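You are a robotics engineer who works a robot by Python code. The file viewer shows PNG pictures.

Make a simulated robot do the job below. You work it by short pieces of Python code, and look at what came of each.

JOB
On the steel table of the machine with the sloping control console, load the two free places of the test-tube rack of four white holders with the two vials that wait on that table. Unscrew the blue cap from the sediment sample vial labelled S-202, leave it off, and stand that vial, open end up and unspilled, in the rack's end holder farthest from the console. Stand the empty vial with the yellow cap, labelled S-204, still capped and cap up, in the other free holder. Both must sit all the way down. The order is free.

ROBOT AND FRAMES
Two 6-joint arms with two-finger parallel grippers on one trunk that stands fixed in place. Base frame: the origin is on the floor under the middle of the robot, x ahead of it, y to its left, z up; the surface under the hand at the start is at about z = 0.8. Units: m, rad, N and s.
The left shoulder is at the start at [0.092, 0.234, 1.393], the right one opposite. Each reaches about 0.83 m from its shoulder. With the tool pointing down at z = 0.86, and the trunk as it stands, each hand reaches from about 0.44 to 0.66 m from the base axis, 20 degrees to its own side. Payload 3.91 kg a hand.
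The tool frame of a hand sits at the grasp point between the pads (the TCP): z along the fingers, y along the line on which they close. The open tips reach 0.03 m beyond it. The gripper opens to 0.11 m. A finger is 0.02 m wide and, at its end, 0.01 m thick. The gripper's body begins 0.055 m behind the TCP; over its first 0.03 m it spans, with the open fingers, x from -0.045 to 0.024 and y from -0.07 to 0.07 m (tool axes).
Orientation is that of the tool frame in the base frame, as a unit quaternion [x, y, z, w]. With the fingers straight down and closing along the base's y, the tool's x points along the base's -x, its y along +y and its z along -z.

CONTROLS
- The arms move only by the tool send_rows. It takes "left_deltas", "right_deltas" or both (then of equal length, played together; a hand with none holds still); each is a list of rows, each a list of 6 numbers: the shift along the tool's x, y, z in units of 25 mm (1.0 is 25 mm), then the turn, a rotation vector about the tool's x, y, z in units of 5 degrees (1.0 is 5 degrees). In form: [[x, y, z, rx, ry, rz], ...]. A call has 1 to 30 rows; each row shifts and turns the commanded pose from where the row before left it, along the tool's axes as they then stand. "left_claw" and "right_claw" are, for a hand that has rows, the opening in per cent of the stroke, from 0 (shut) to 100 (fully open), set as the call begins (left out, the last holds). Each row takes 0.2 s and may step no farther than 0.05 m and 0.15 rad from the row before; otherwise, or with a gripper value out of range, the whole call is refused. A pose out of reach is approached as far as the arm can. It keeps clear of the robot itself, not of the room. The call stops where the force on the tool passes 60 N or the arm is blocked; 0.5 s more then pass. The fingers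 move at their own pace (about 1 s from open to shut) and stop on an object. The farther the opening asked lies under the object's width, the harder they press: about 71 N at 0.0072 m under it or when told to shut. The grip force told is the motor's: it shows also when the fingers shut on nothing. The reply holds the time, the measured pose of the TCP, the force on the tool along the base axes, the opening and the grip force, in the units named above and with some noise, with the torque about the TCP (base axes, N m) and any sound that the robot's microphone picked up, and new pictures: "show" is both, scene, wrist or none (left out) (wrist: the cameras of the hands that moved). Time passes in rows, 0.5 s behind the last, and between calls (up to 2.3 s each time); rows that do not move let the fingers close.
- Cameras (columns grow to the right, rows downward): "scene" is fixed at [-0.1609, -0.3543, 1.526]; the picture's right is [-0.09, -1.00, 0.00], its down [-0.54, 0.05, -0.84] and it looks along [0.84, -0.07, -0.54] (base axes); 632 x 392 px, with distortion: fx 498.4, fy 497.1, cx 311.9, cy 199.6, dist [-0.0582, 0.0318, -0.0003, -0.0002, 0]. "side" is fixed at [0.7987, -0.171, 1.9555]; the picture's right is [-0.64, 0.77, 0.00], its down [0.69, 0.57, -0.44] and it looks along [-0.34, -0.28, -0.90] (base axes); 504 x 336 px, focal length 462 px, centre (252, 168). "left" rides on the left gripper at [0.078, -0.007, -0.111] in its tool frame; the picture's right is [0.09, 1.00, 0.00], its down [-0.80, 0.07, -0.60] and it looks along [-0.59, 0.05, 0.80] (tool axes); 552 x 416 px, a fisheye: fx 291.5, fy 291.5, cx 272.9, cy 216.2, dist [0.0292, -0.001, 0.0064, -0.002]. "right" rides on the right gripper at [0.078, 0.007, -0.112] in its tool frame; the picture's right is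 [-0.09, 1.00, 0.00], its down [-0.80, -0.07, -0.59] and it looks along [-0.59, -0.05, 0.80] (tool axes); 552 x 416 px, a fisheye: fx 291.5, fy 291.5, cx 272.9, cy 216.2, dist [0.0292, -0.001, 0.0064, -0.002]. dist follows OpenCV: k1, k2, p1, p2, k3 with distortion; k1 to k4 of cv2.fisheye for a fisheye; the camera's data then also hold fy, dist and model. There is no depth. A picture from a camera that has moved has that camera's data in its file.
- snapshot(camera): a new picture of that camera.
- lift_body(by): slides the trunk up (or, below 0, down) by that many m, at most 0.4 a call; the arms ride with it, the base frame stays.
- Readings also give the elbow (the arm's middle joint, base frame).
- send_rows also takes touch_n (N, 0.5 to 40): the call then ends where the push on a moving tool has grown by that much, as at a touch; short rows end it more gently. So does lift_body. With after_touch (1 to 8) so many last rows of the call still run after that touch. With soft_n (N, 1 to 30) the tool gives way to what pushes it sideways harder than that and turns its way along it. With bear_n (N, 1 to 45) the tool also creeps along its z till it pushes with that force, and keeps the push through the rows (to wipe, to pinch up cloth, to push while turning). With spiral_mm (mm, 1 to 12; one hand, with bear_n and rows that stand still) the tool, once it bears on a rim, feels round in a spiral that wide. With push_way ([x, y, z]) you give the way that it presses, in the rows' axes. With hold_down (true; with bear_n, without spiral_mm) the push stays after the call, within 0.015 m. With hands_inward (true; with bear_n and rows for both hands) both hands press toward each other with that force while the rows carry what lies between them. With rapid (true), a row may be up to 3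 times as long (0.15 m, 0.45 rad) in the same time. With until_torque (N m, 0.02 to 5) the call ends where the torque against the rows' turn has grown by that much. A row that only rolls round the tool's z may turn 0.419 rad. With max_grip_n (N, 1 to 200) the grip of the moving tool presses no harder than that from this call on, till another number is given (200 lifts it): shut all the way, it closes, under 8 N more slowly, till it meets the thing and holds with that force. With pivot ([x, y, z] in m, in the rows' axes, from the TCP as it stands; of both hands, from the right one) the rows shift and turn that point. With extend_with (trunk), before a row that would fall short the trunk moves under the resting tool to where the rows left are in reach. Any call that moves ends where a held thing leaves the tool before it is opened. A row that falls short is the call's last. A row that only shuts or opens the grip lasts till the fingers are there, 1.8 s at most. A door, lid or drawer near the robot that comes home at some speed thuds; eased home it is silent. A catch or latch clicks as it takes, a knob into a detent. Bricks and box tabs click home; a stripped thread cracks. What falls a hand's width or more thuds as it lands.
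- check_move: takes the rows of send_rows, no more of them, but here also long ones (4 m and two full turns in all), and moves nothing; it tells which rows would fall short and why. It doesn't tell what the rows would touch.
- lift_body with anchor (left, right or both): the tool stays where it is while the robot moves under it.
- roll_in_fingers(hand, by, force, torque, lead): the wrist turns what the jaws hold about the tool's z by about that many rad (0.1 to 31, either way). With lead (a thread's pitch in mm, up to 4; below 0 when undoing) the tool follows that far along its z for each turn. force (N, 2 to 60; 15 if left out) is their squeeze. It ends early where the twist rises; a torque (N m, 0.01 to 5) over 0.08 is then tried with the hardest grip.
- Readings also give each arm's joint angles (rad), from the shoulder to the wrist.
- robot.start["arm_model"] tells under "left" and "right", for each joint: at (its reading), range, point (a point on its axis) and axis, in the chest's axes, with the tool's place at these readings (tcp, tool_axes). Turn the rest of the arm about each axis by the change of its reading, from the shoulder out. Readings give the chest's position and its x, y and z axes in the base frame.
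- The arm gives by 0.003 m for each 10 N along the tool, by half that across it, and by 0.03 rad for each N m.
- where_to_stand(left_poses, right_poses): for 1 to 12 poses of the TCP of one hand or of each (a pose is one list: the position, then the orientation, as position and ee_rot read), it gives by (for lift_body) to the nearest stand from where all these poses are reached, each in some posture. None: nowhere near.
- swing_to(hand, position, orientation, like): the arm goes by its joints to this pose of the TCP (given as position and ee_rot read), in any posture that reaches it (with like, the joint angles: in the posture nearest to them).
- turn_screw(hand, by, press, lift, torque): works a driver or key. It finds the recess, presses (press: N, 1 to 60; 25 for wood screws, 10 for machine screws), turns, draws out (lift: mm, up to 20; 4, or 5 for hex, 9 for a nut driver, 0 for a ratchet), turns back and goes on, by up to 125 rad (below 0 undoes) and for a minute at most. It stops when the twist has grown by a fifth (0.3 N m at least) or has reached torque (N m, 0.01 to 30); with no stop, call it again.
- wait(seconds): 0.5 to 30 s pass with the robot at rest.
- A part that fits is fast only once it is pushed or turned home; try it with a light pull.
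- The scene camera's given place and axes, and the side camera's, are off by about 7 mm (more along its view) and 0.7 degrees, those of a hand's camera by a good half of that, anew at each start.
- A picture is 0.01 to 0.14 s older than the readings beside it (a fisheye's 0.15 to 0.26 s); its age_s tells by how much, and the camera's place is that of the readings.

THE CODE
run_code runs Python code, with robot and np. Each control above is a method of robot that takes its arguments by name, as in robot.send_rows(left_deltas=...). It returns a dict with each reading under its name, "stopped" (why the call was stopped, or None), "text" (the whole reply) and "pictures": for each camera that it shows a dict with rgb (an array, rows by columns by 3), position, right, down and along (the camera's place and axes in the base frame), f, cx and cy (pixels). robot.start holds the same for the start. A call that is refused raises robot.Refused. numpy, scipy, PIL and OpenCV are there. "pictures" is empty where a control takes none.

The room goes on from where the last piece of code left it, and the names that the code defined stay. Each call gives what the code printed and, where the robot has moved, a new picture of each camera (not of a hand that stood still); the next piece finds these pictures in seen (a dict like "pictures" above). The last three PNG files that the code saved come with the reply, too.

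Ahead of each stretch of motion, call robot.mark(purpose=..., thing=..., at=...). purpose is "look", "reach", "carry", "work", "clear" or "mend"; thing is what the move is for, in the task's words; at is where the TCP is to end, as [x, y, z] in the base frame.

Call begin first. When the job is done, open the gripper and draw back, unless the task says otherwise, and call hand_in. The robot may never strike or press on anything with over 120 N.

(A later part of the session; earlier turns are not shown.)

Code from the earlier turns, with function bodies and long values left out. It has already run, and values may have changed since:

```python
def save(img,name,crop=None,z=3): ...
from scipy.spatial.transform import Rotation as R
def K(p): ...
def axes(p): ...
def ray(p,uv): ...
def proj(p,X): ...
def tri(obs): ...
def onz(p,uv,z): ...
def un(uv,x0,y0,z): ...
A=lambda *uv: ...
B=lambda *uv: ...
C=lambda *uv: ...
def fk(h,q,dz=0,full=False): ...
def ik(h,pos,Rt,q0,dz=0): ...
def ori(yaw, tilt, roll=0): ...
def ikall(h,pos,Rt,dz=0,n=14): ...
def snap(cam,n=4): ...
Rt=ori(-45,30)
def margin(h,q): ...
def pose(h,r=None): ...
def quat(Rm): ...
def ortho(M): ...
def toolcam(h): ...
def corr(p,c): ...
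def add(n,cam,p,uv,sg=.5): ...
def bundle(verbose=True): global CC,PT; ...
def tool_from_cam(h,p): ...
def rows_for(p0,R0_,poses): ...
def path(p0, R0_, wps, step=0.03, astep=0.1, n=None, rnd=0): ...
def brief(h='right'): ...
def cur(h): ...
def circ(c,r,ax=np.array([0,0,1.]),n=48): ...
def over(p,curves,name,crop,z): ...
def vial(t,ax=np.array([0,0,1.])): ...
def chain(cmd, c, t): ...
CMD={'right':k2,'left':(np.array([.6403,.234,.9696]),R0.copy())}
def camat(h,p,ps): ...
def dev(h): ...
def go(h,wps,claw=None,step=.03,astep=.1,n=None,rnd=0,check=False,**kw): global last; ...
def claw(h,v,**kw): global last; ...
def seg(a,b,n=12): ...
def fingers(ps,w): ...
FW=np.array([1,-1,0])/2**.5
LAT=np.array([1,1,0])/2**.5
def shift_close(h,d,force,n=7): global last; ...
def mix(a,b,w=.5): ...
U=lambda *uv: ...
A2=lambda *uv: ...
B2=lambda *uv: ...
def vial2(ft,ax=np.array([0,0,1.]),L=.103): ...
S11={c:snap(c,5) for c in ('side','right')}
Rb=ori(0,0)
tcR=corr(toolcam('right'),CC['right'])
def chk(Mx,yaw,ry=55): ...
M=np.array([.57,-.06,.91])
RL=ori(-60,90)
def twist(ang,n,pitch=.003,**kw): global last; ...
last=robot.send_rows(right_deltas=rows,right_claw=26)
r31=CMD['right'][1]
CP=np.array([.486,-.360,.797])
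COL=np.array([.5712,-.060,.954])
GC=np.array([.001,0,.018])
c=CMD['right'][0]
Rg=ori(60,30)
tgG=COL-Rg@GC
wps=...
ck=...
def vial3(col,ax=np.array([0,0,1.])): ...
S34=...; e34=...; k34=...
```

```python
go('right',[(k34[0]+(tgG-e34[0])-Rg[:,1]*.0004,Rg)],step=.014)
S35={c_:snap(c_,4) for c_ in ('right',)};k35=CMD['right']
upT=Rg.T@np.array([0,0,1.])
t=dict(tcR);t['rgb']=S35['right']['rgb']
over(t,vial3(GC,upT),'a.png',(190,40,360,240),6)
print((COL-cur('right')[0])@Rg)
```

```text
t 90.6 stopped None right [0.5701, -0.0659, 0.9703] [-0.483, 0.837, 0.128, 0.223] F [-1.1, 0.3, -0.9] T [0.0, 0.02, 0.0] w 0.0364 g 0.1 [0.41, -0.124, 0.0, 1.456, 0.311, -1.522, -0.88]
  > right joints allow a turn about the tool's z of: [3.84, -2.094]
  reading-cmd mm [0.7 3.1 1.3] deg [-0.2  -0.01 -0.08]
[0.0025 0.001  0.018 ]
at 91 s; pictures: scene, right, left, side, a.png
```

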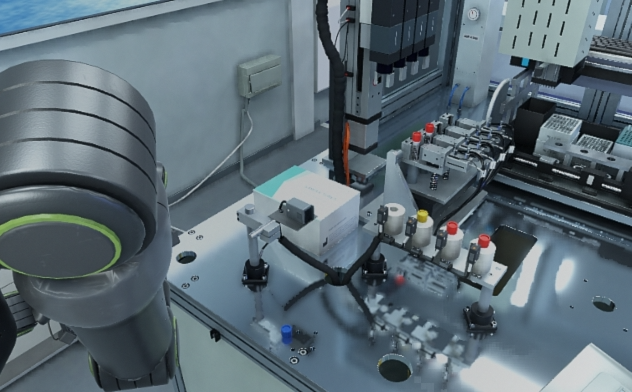

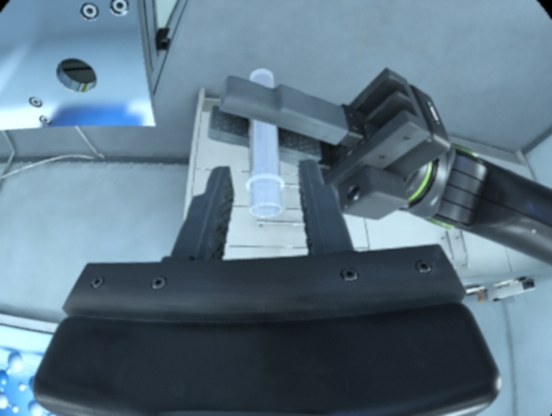

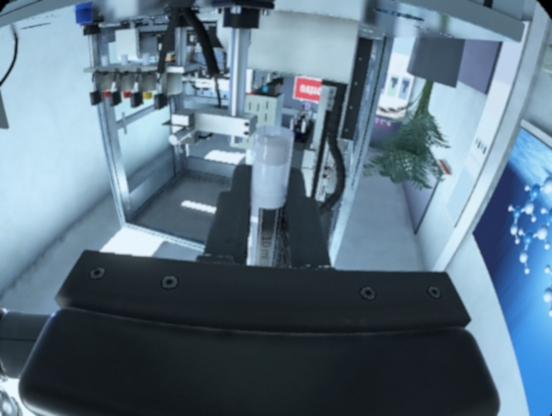

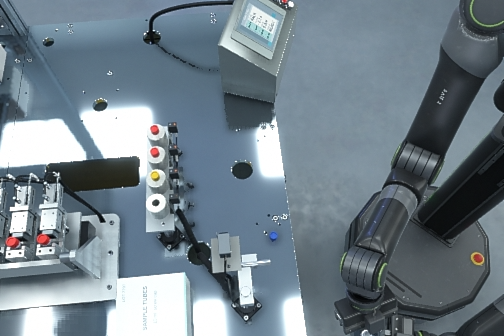

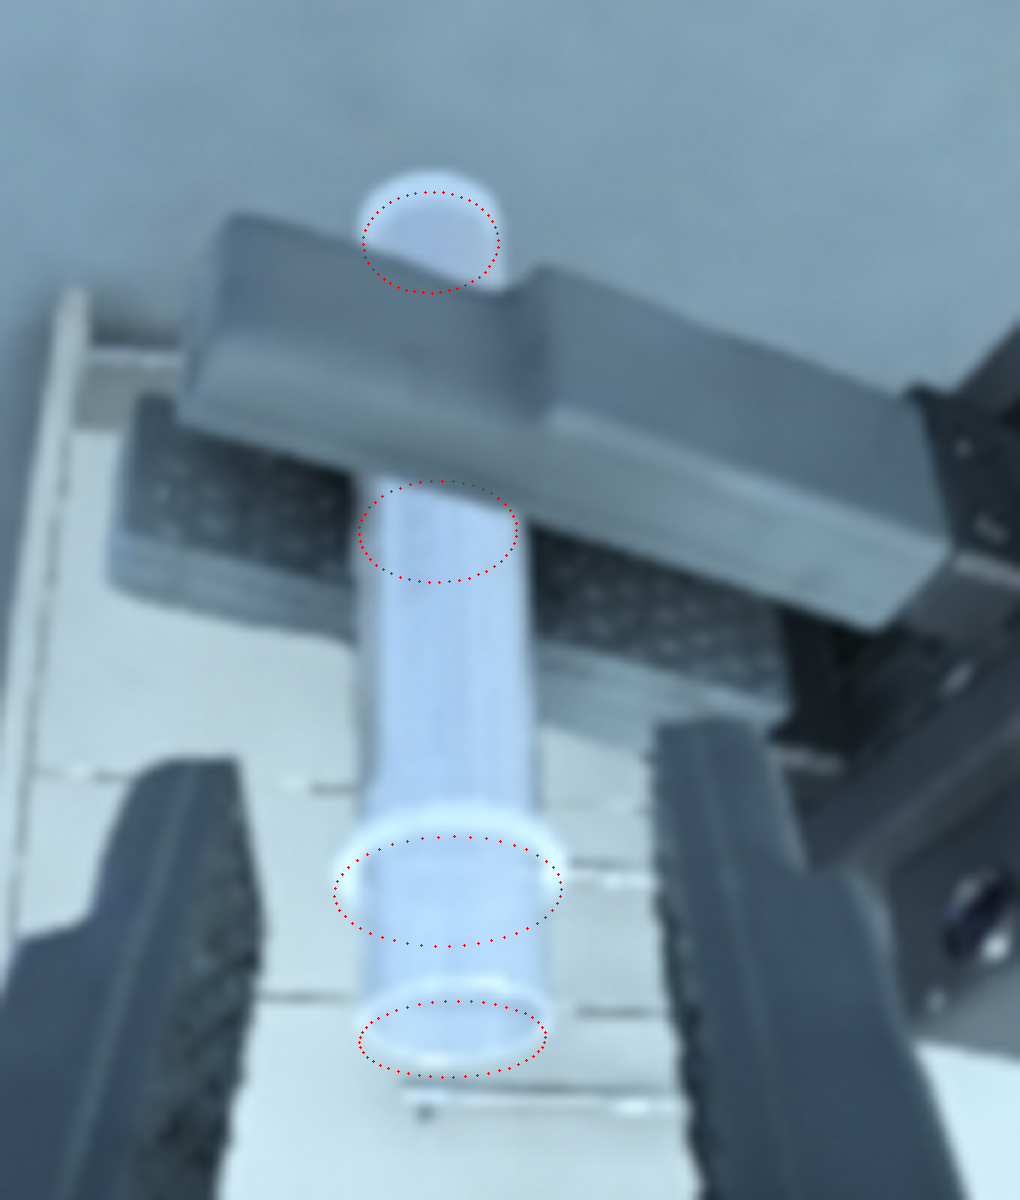

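```python
shift_close('right',Rg@np.array([.0014,0,.0012]),18,n=9);brief('left')
S36={c_:snap(c_,3) for c_ in ('right','left')}
if last['right_grip_force']>10:
    robot.mark(purpose='clear',thing='open sediment sample vial S-202',at=(M-RL[:,2]*.12).tolist())
    last=robot.send_rows(left_deltas=[[0]*6]*5,left_claw=16);brief('left');brief()
S37={c_:snap(c_,3) for c_ in ('right','left')}
save(np.hstack([S['right']['rgb'][50:240,225:305] for S in (S35,S36,S37)]),'a.png',None,6)
save(np.hstack([S['left']['rgb'][110:280,230:310] for S in (S34,S36,S37)]),'b.png',None,6)
```

```text
t 92.7 stopped None right [0.5677, -0.0659, 0.9697] [-0.483, 0.837, 0.13, 0.223] F [-2.3, 0.2, 0.5] T [0.01, -0.04, -0.01] w 0.0186 g 17.6 [0.408, -0.122, 0.0, 1.452, 0.312, -1.518, -0.881]
  > right joints allow a turn about the tool's z of: [3.84, -2.094]
  reading-cmd mm [-0.7  4.1  1.9] deg [-0.08  0.17  0.12]
t 92.7 stopped None left [0.57, -0.0606, 0.9107] [0.352, 0.614, -0.354, 0.612] F [1.6, -1.5, 0.2] T [0.04, 0.09, 0.02] w 0.0142 g 71.2 [0.45, -0.166, 0.0, 0.565, 1.908, -0.932, -2.295]
  > right joints allow a turn about the tool's z of: [3.84, -2.094]
t 93.9 stopped None left [0.5696, -0.0598, 0.911] [0.352, 0.614, -0.354, 0.611] F [-0.3, 0.6, -0.6] T [-0.01, 0.04, 0.0] w 0.0172 g 0.0 [0.445, -0.164, 0.0, 0.574, 1.902, -0.93, -2.288]
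  > left joints allow a turn about the tool's z of: [0.698, -5.236]
t 93.9 stopped None right [0.5679, -0.0661, 0.9699] [-0.483, 0.837, 0.13, 0.223] F [-1.0, -0.2, 0.6] T [0.03, 0.02, 0.01] w 0.0186 g 18.3 [0.408, -0.122, 0.0, 1.452, 0.314, -1.518, -0.88]
  > left joints allow a turn about the tool's z of: [0.698, -5.236]
at 94 s; pictures: scene, right, left, side, a.png, b.png
```

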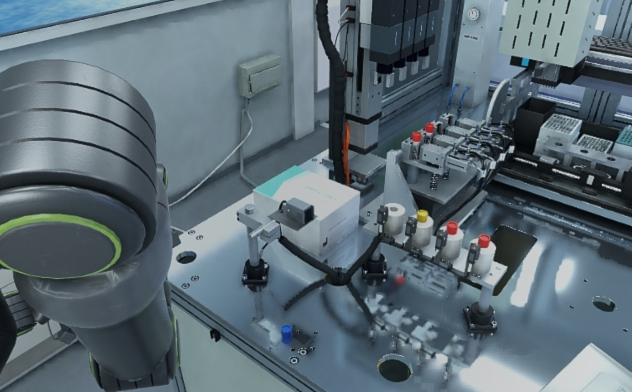

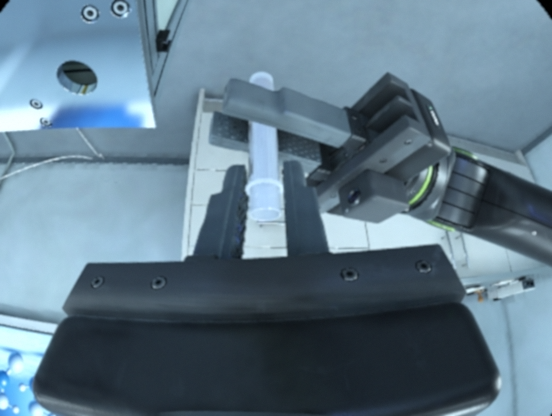

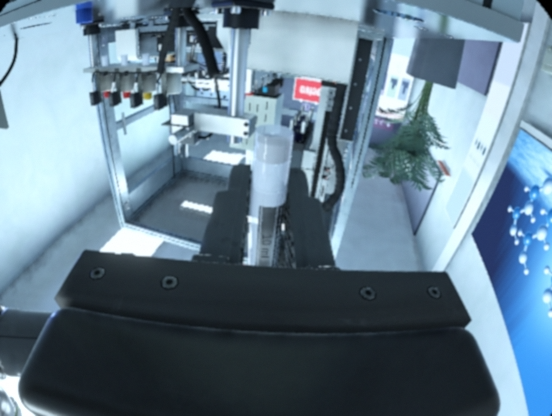

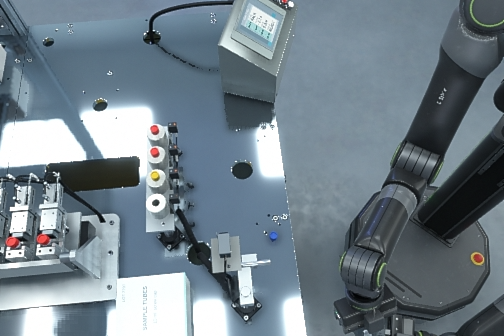

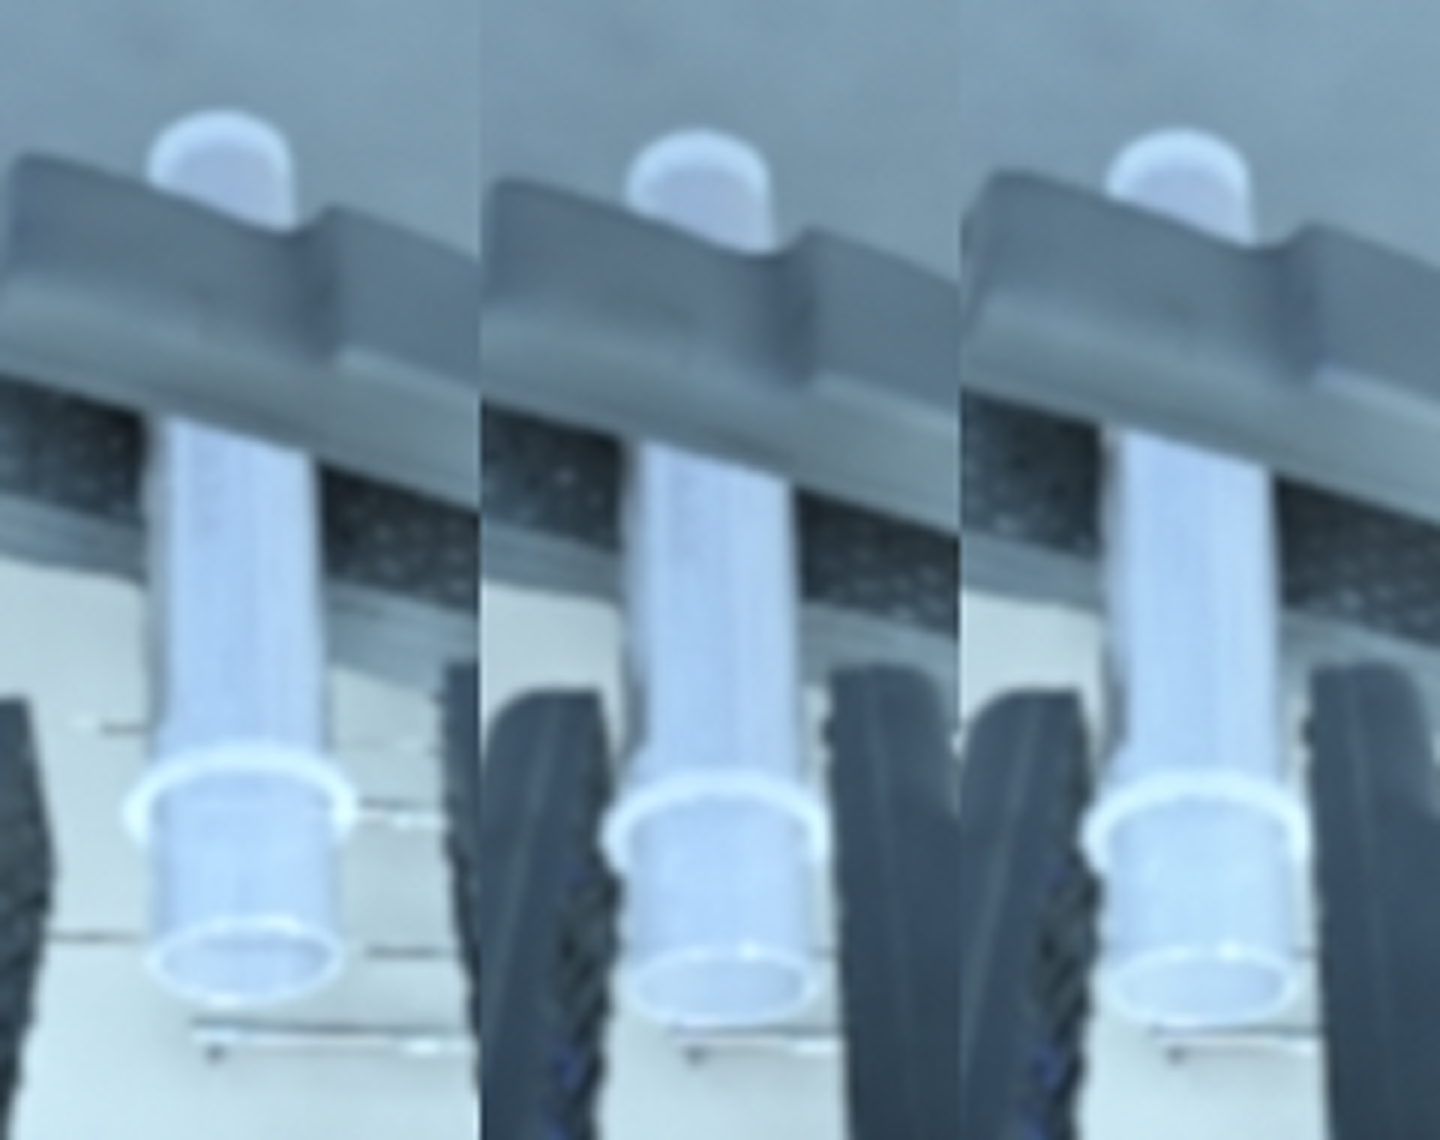

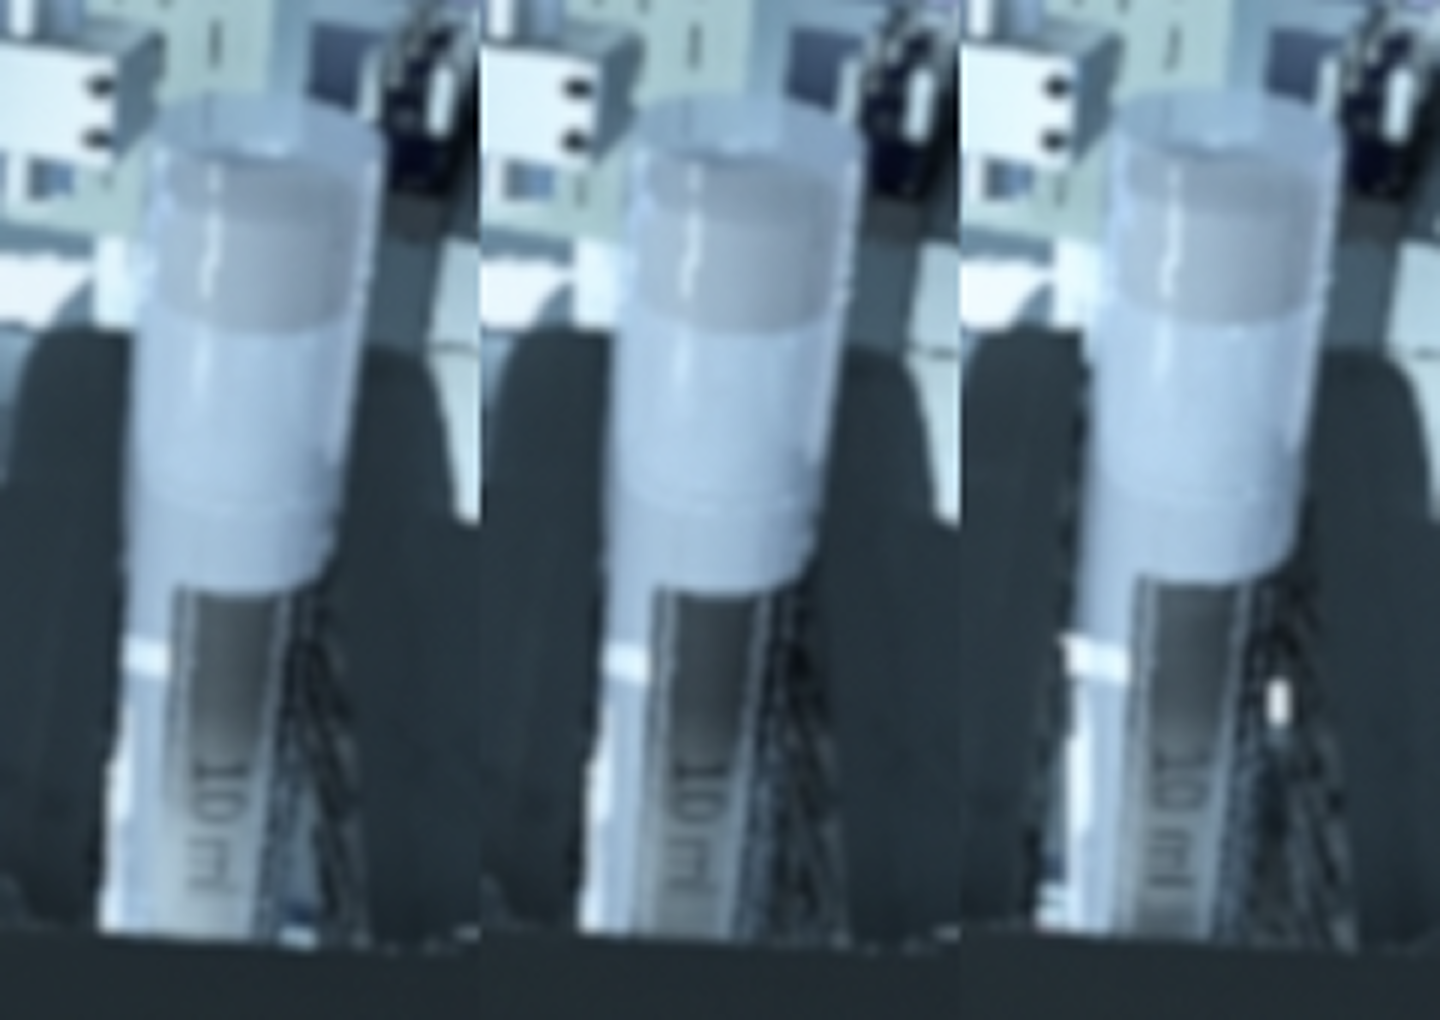

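```python
PL=[CMD['left']]*2+path(*CMD['left'],[(M-RL[:,2]*.13,RL)],.025)
rL=rows_for(*CMD['left'],PL);ck=robot.check_move(left_deltas=rL)['text'];print(ck)
if ck=='every row is in reach':
    last=robot.send_rows(left_deltas=rL,left_claw=50);CMD['left']=PL[-1];brief('left');brief()
S38={c_:snap(c_,3) for c_ in ('right','left')}
save(np.hstack([S['right']['rgb'][50:240,225:305] for S in (S37,S38)]),'a.png',None,6)
save(S38['left']['rgb'],'b.png',(200,60,350,240),6)
CMD['right']=(np.array([.568,-.0665,.9695]),Rg)
H1=PT['hole1'];off1=-Rt@GC+[0,0,.0845]
wps=[(np.array([.535,-.2,1.05]),ori(35,30)),(np.array([.52,-.37,1.135]),ori(-5,30)),(np.array([.57,-.52,1.13]),ori(-35,30)),(H1+off1+[0,0,.043],Rt)]
PP=path(*CMD['right'],wps,n=29,rnd=.05)
q=np.array(last['right_joint angles'])
for pp,rr in PP[::2]:
    q,e=ik('right',pp,rr,q);print(pp,q.round(2),round(e,4))
rR=rows_for(*CMD['right'],PP);print(np.linalg.norm(np.array(rR)[:,3:],axis=1).max()*np.radians(5),np.linalg.norm(np.array(rR)[:,:3],axis=1).max()*.025)
print(robot.check_move(right_deltas=rows_for(*CMD['right'],PP+[(H1+off1-[0,0,.072],Rt)]))['text'])
```

```text
every row is in reach
t 97.4 stopped None left [0.5047, 0.0533, 0.9086] [0.354, 0.613, -0.353, 0.612] F [-0.1, 1.0, -0.3] T [-0.01, -0.04, 0.01] w 0.0553 g 0.0 [0.143, -0.012, 0.0, 1.021, 1.81, -1.058, -2.053]
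  > left joints allow a turn about the tool's z of: [0.873, -5.061]
t 97.4 stopped None right [0.5678, -0.0656, 0.9692] [-0.483, 0.837, 0.13, 0.223] F [0.0, -0.3, 0.3] T [-0.01, 0.0, 0.0] w 0.0186 g 17.8 [0.408, -0.12, 0.0, 1.449, 0.314, -1.515, -0.881]
  > left joints allow a turn about the tool's z of: [0.873, -5.061]
[ 0.5662 -0.0739  0.974 ] [ 0.41 -0.1   0.    1.47  0.33 -1.52 -0.86] 0.0
[ 0.5614 -0.0933  0.9857] [ 0.38 -0.07  0.    1.55  0.33 -1.56 -0.79] 0.0
[ 0.5538 -0.124   1.0042] [ 0.35 -0.02  0.    1.66  0.35 -1.61 -0.68] 0.0
[ 0.5435 -0.166   1.0294] [ 0.32  0.08  0.    1.79  0.39 -1.66 -0.52] 0.0
[ 0.5348 -0.2129  1.0558] [ 0.31  0.2   0.    1.9   0.45 -1.7  -0.32] 0.0
[ 0.5299 -0.2575  1.0787] [ 0.3   0.33  0.    1.97  0.49 -1.72 -0.1 ] 0.0
[ 0.5265 -0.2964  1.0982] [ 0.3   0.45  0.    2.01  0.53 -1.73  0.09] 0.0
[ 0.5235 -0.3316  1.1157] [ 0.3   0.57  0.    2.03  0.57 -1.73  0.25] 0.0
[ 0.5252 -0.3699  1.1284] [ 0.31  0.67  0.    2.01  0.6  -1.72  0.4 ] 0.0
[ 0.5356 -0.4166  1.1334] [ 0.32  0.76  0.    1.92  0.6  -1.68  0.52] 0.0
[ 0.5534 -0.4703  1.1317] [ 0.36  0.82  0.    1.77  0.57 -1.63  0.61] 0.0
[ 0.5763 -0.5182  1.1275] [ 0.43  0.82  0.    1.58  0.51 -1.59  0.66] 0.0
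[ 0.6018 -0.552   1.121 ] [ 0.52  0.8   0.    1.38  0.45 -1.52  0.63] 0.0
[ 0.6219 -0.5726  1.1153] [ 0.6   0.78  0.    1.21  0.41 -1.46  0.61] 0.0
[ 0.6351 -0.5859  1.1115] [ 0.65  0.77  0.    1.09  0.37 -1.41  0.59] 0.0
0.09469794768816298 0.02861073321685962
every row is in reach
at 97 s; pictures: scene, left, side, a.png, b.png
```

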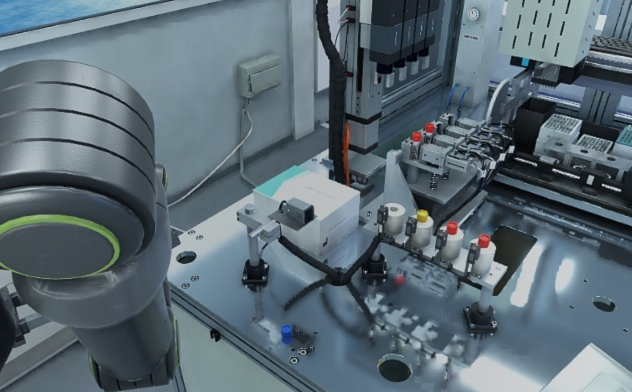

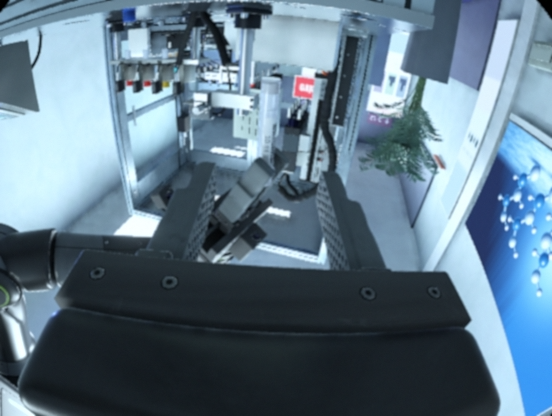

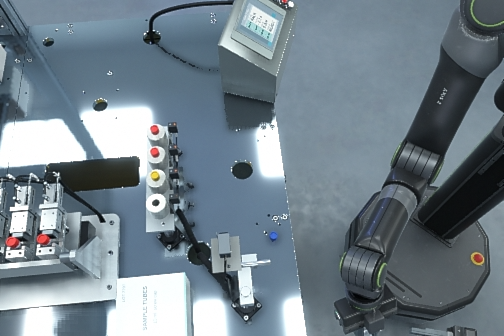

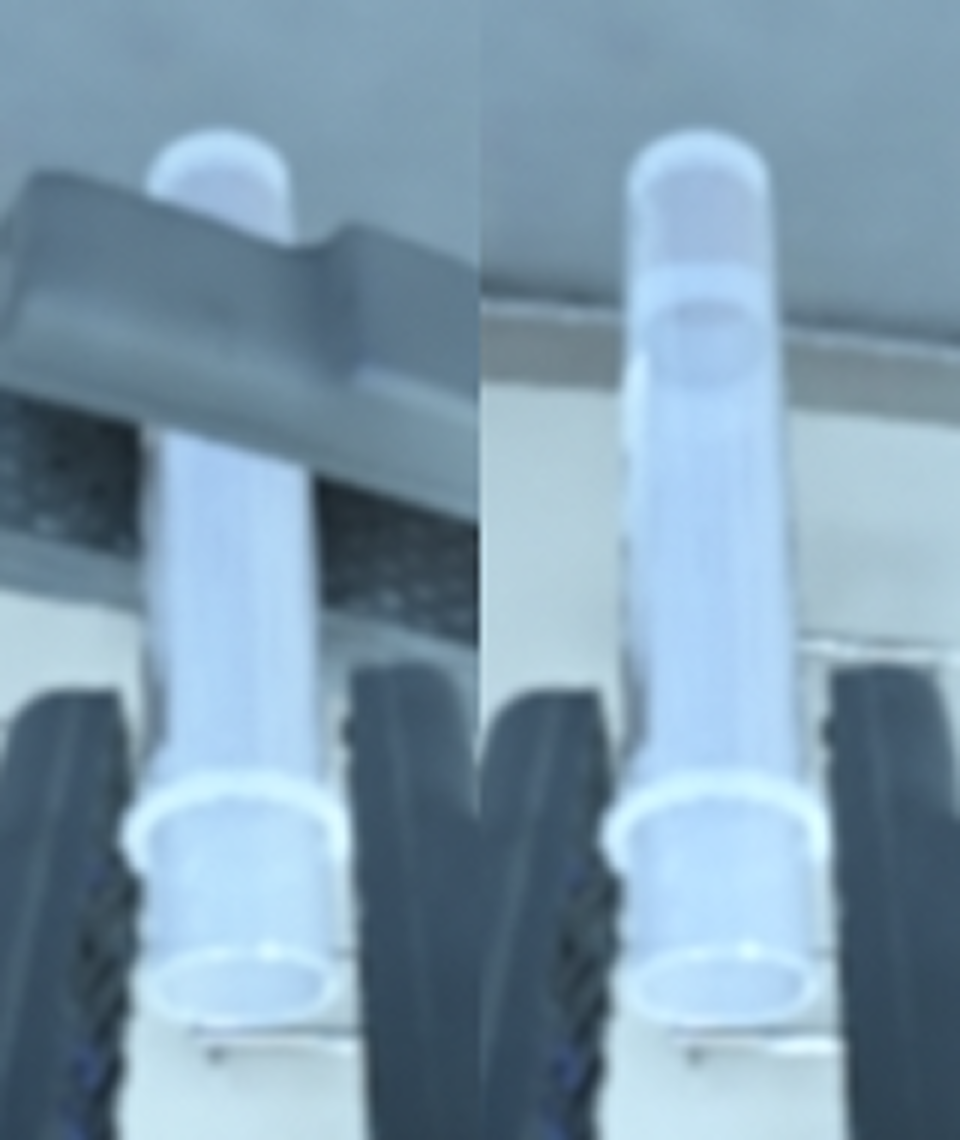

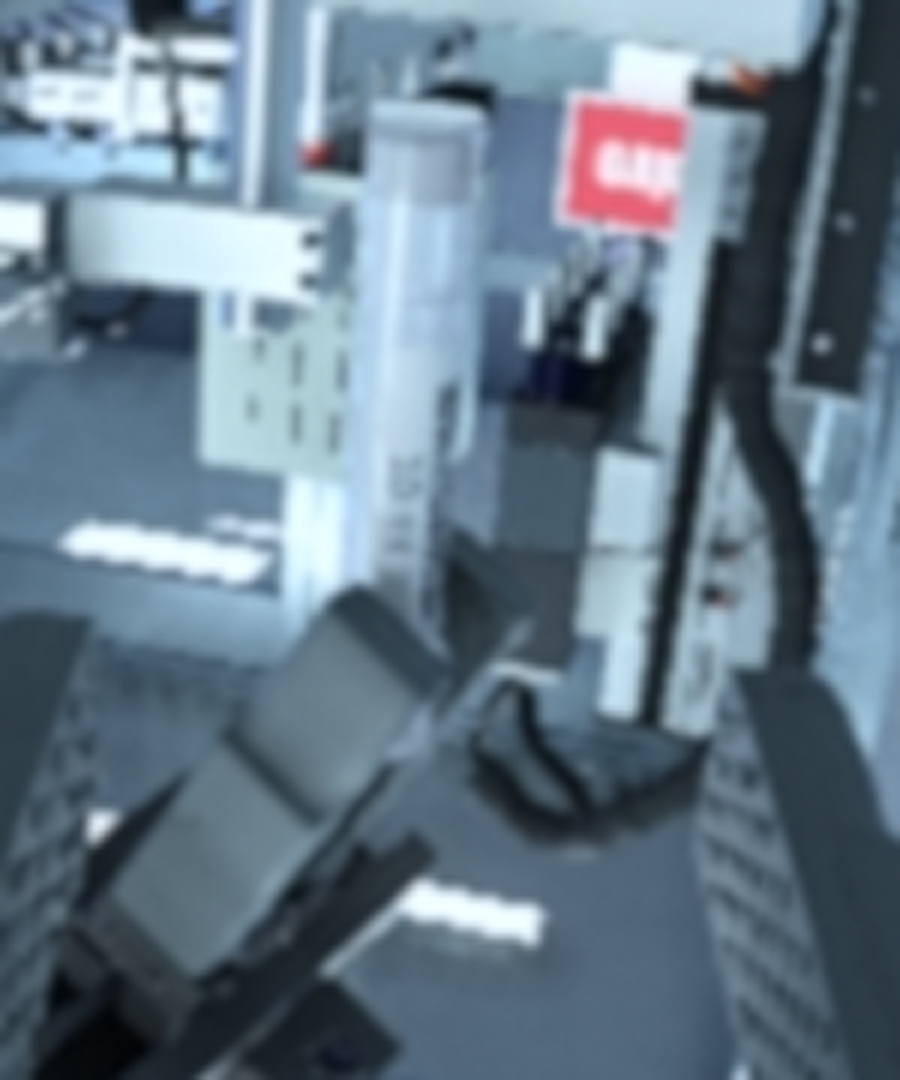

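```python
robot.mark(purpose='carry',thing='open sediment sample vial S-202',at=(H1+off1-[0,0,.069]).tolist())
go('right',wps,n=29,rnd=.05)
S39={c_:snap(c_,5) for c_ in ('side','right')};k39=CMD['right']
e39=mix(pose('right'),cur('right'))
cr=corr(camat('right',S39['right'],e39),CC['right']);cs=corr(S39['side'],CC['side'])
col=e39[0]+e39[1]@GC;ax=e39[1]@upT;print(col,ax)
over(cr,vial3(col,ax)+[circ(PT['hole1'],.009)],'a.png',(190,0,340,230),5.5)
over(cs,vial3(col,ax)+[circ(PT['hole1'],.009)]+fingers(e39,.0186),'b.png',(120,150,190,230),12)
```

```text
t 104.4 stopped None right [0.636, -0.5862, 1.1107] [0.369, 0.892, -0.101, 0.24] F [-0.3, -0.7, -0.4] T [0.02, 0.02, 0.02] w 0.0186 g 17.9 [0.634, 0.773, 0.0, 1.134, 0.374, -1.428, 0.607]
  > right joints allow a turn about the tool's z of: [2.269, -3.491]
  reading-cmd mm [-0.1 -1.6  0.9] deg [-0.35 -0.09  0.15]
[ 0.6413 -0.5927  1.0955] [-0.0009  0.0053  1.    ]
at 104 s; pictures: scene, right, left, side, a.png, b.png
```

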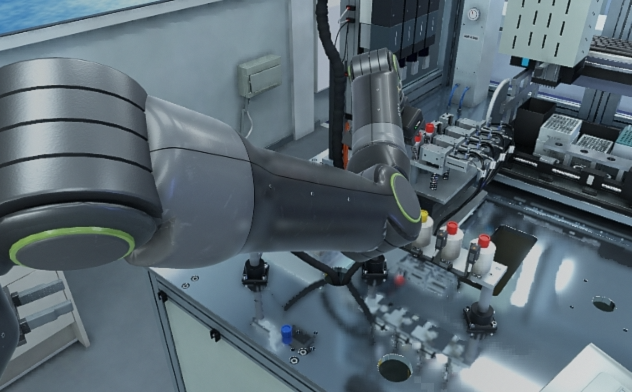

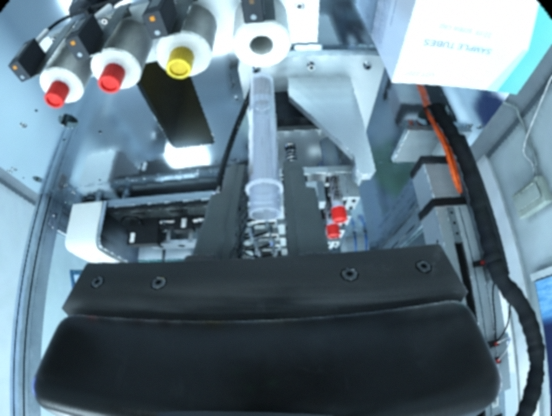

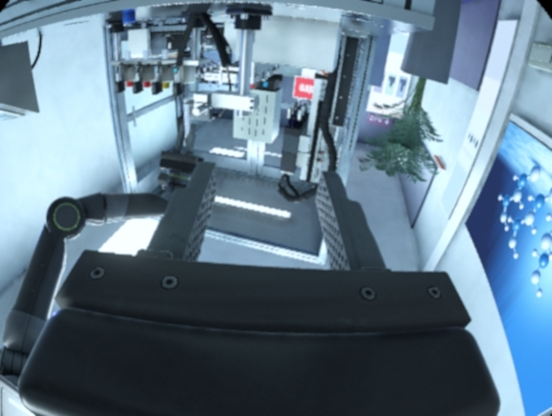

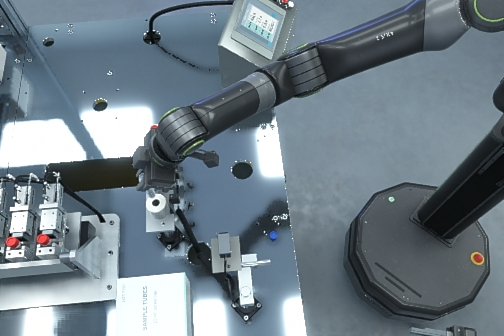

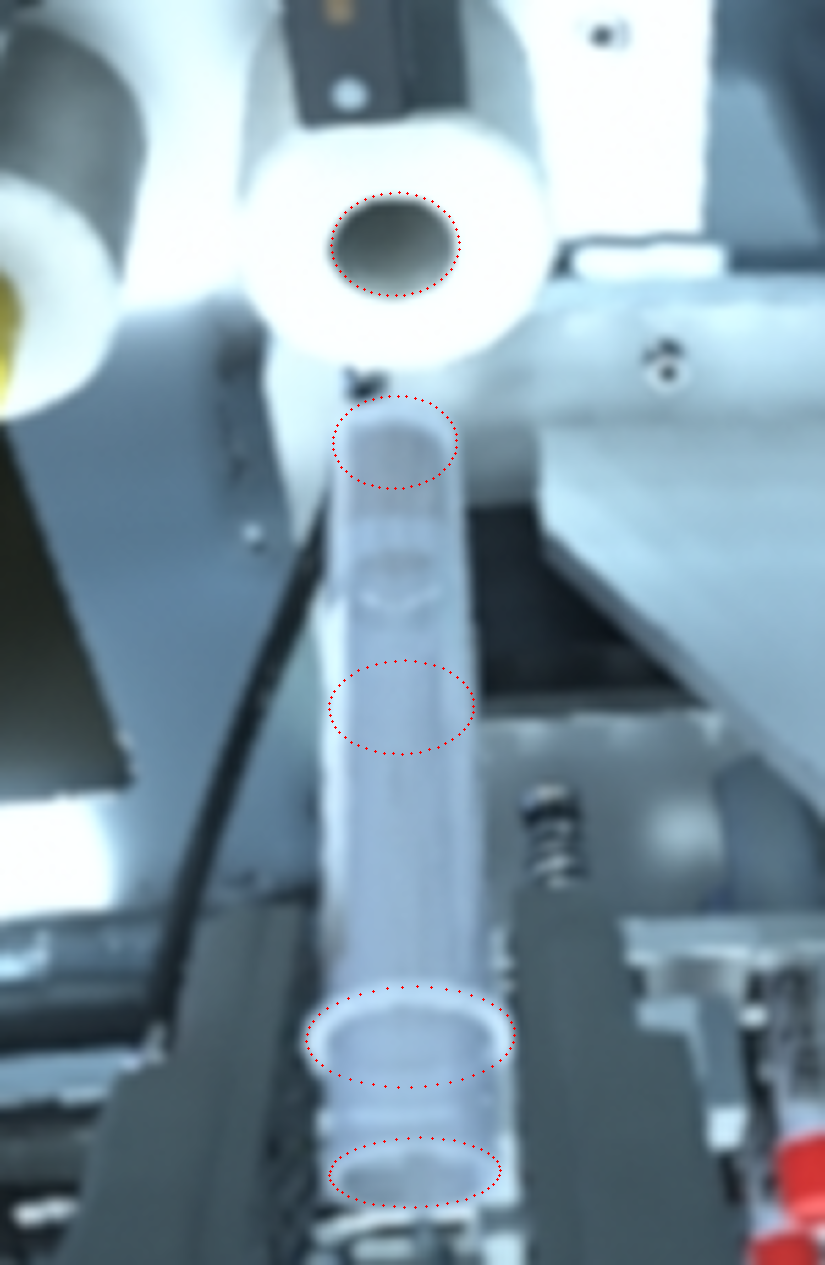

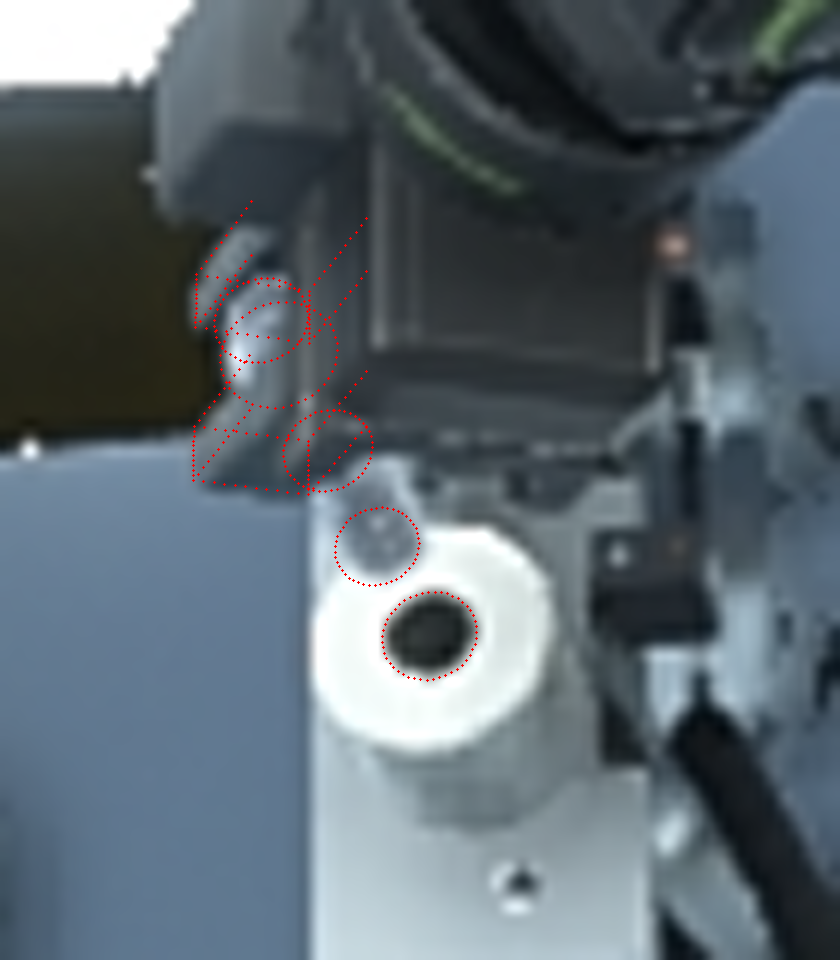

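```python
Rt2=R.from_rotvec(np.radians([.28,0,0])).as_matrix()@Rt
go('right',[(k39[0]-FW*.0006-[0,0,.036],Rt2)],step=.012)
S40={c_:snap(c_,5) for c_ in ('side','right')};k40=CMD['right']
save(np.hstack([S11['right']['rgb'][45:115,230:292],S40['right']['rgb'][45:115,230:292]]),'a.png',None,12)
save(np.hstack([S11['side']['rgb'][155:195,137:175],S40['side']['rgb'][180:220,137:175]]),'b.png',None,18)
```

```text
t 105.7 stopped None right [0.6347, -0.5848, 1.077] [0.369, 0.893, -0.096, 0.238] F [-0.6, 0.1, -0.2] T [0.01, 0.03, -0.02] w 0.0186 g 17.8 [0.607, 0.74, 0.0, 1.08, 0.361, -1.349, 0.606]
  > right joints allow a turn about the tool's z of: [2.269, -3.491]
  reading-cmd mm [-0.2 -0.9  0.6] deg [-0.05  0.02  0.21]
at 106 s; pictures: scene, right, side, a.png, b.png
```

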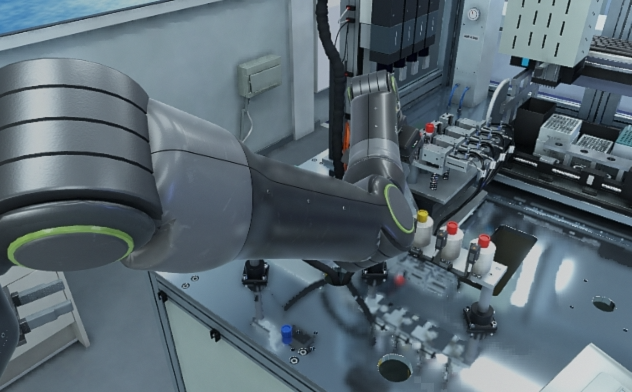

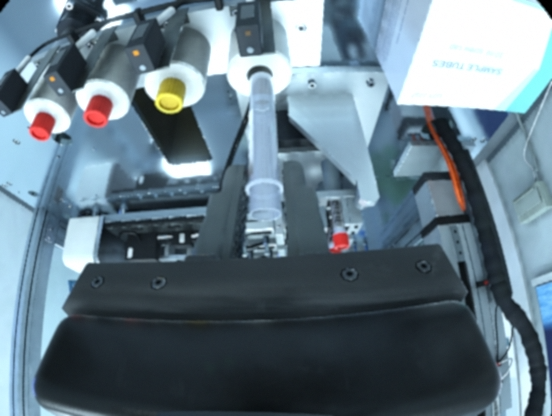

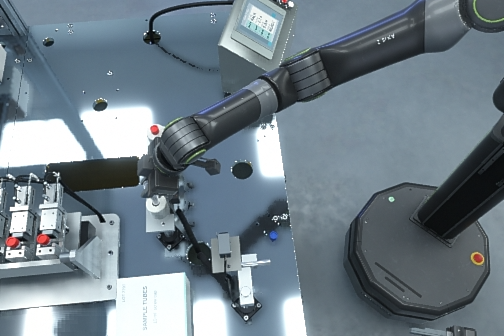

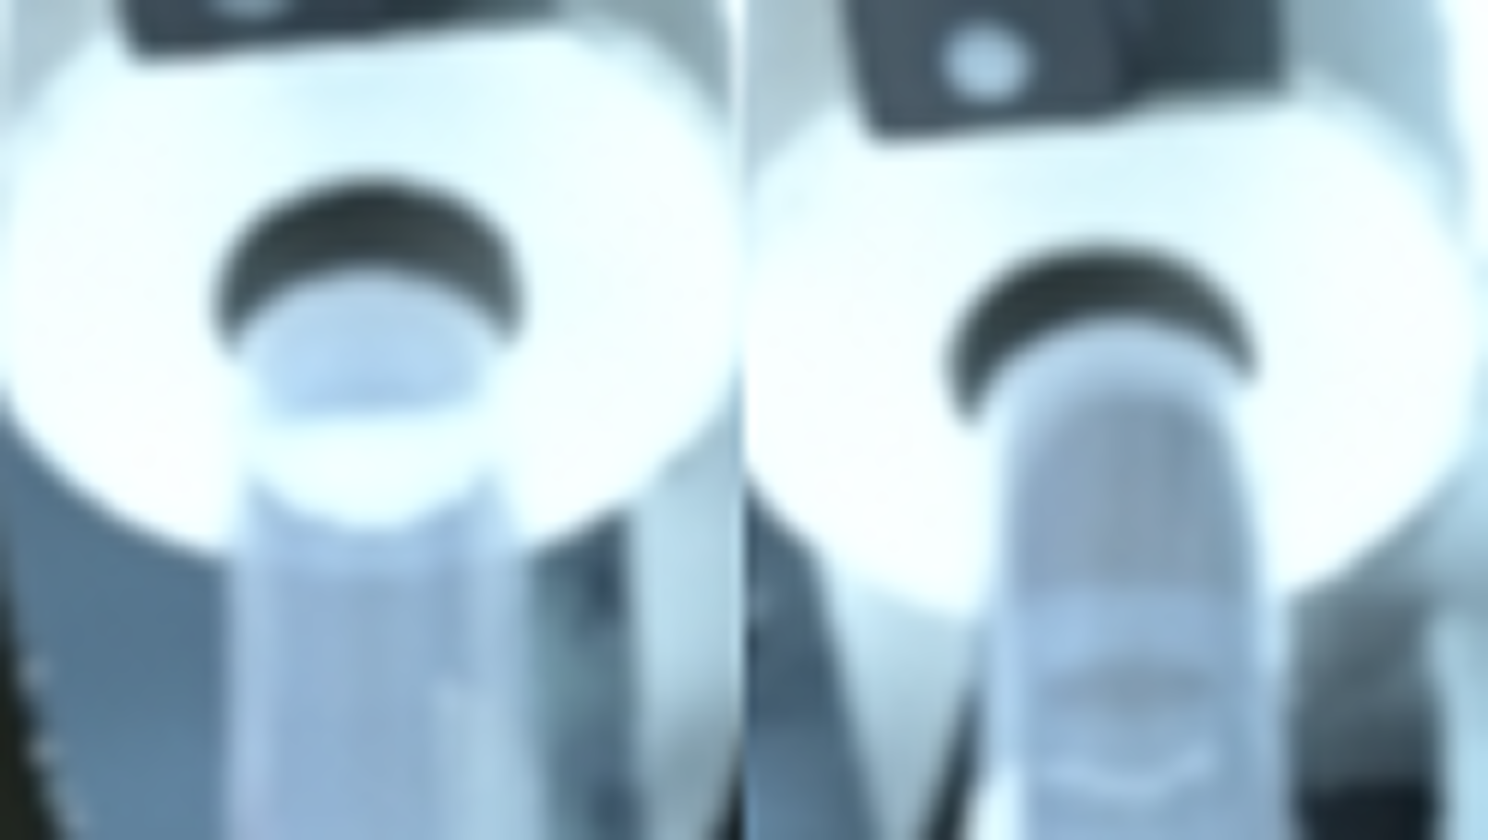

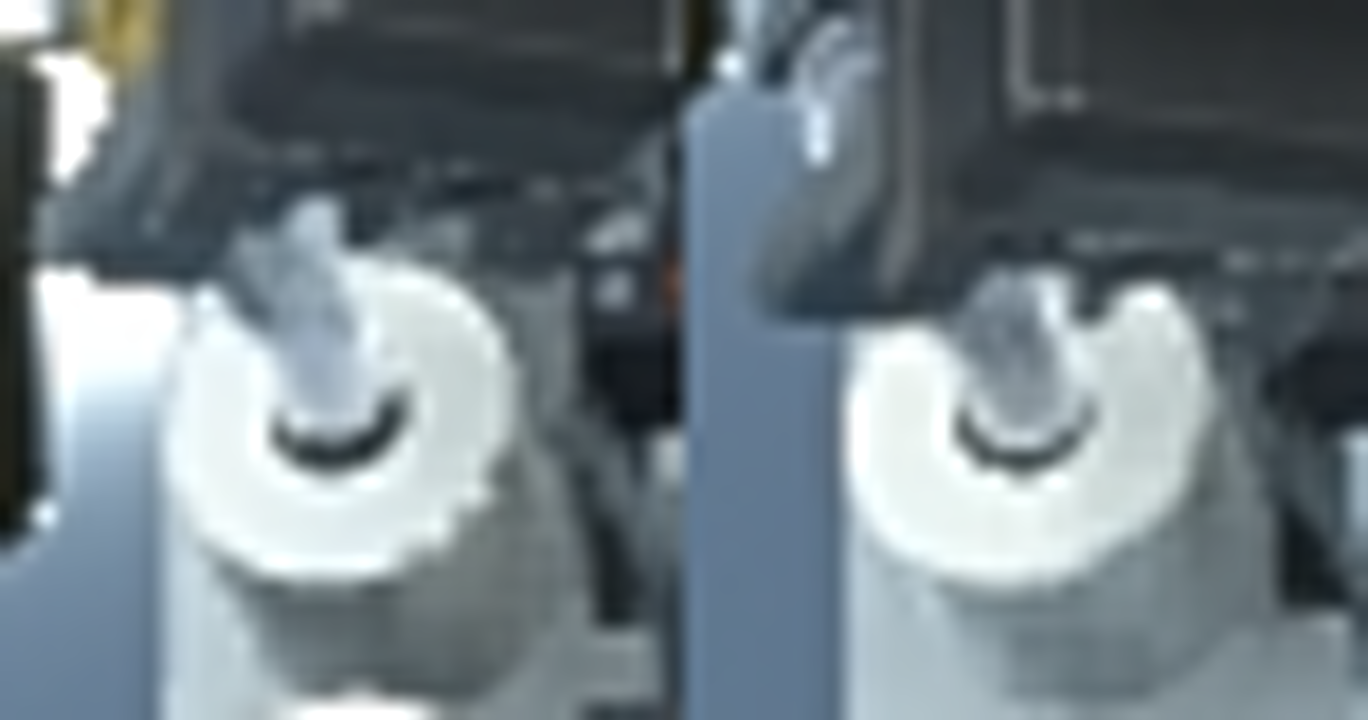

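```python
a=k40[0]-LAT*.0008+FW*.0005-[0,0,.002]
go('right',[(a,Rt2),(np.r_[a[:2],1.0025],Rt2)],step=.005,touch_n=2.5)
S41={c_:snap(c_,4) for c_ in ('side','right')}
save(S41['right']['rgb'],'a.png',(150,50,400,250),5.5)
```

```text
t 111.1 stopped stopped in row 20 (right hand): the force on the tool changed by as much as was asked; the commanded pose now lies on the row's line, as far along as the tool got right [0.6336, -0.5875, 1.003] [0.369, 0.893, -0.096, 0.238] F [1.8, 0.6, 0.6] T [0.02, -0.05, -0.01] w 0.0186 g 17.7 [0.588, 0.668, 0.0, 0.904, 0.312, -1.147, 0.585]
  > right joints allow a turn about the tool's z of: [2.443, -3.491]
  > stopped in row 20 (right hand): the force on the tool changed by as much as was asked; the commanded pose now lies on the row's line, as far along as the tool got
  reading-cmd mm [-1.  -0.8  2. ] deg [-0.04 -0.12  0.17]
at 111 s; pictures: scene, right, left, side, a.png
```

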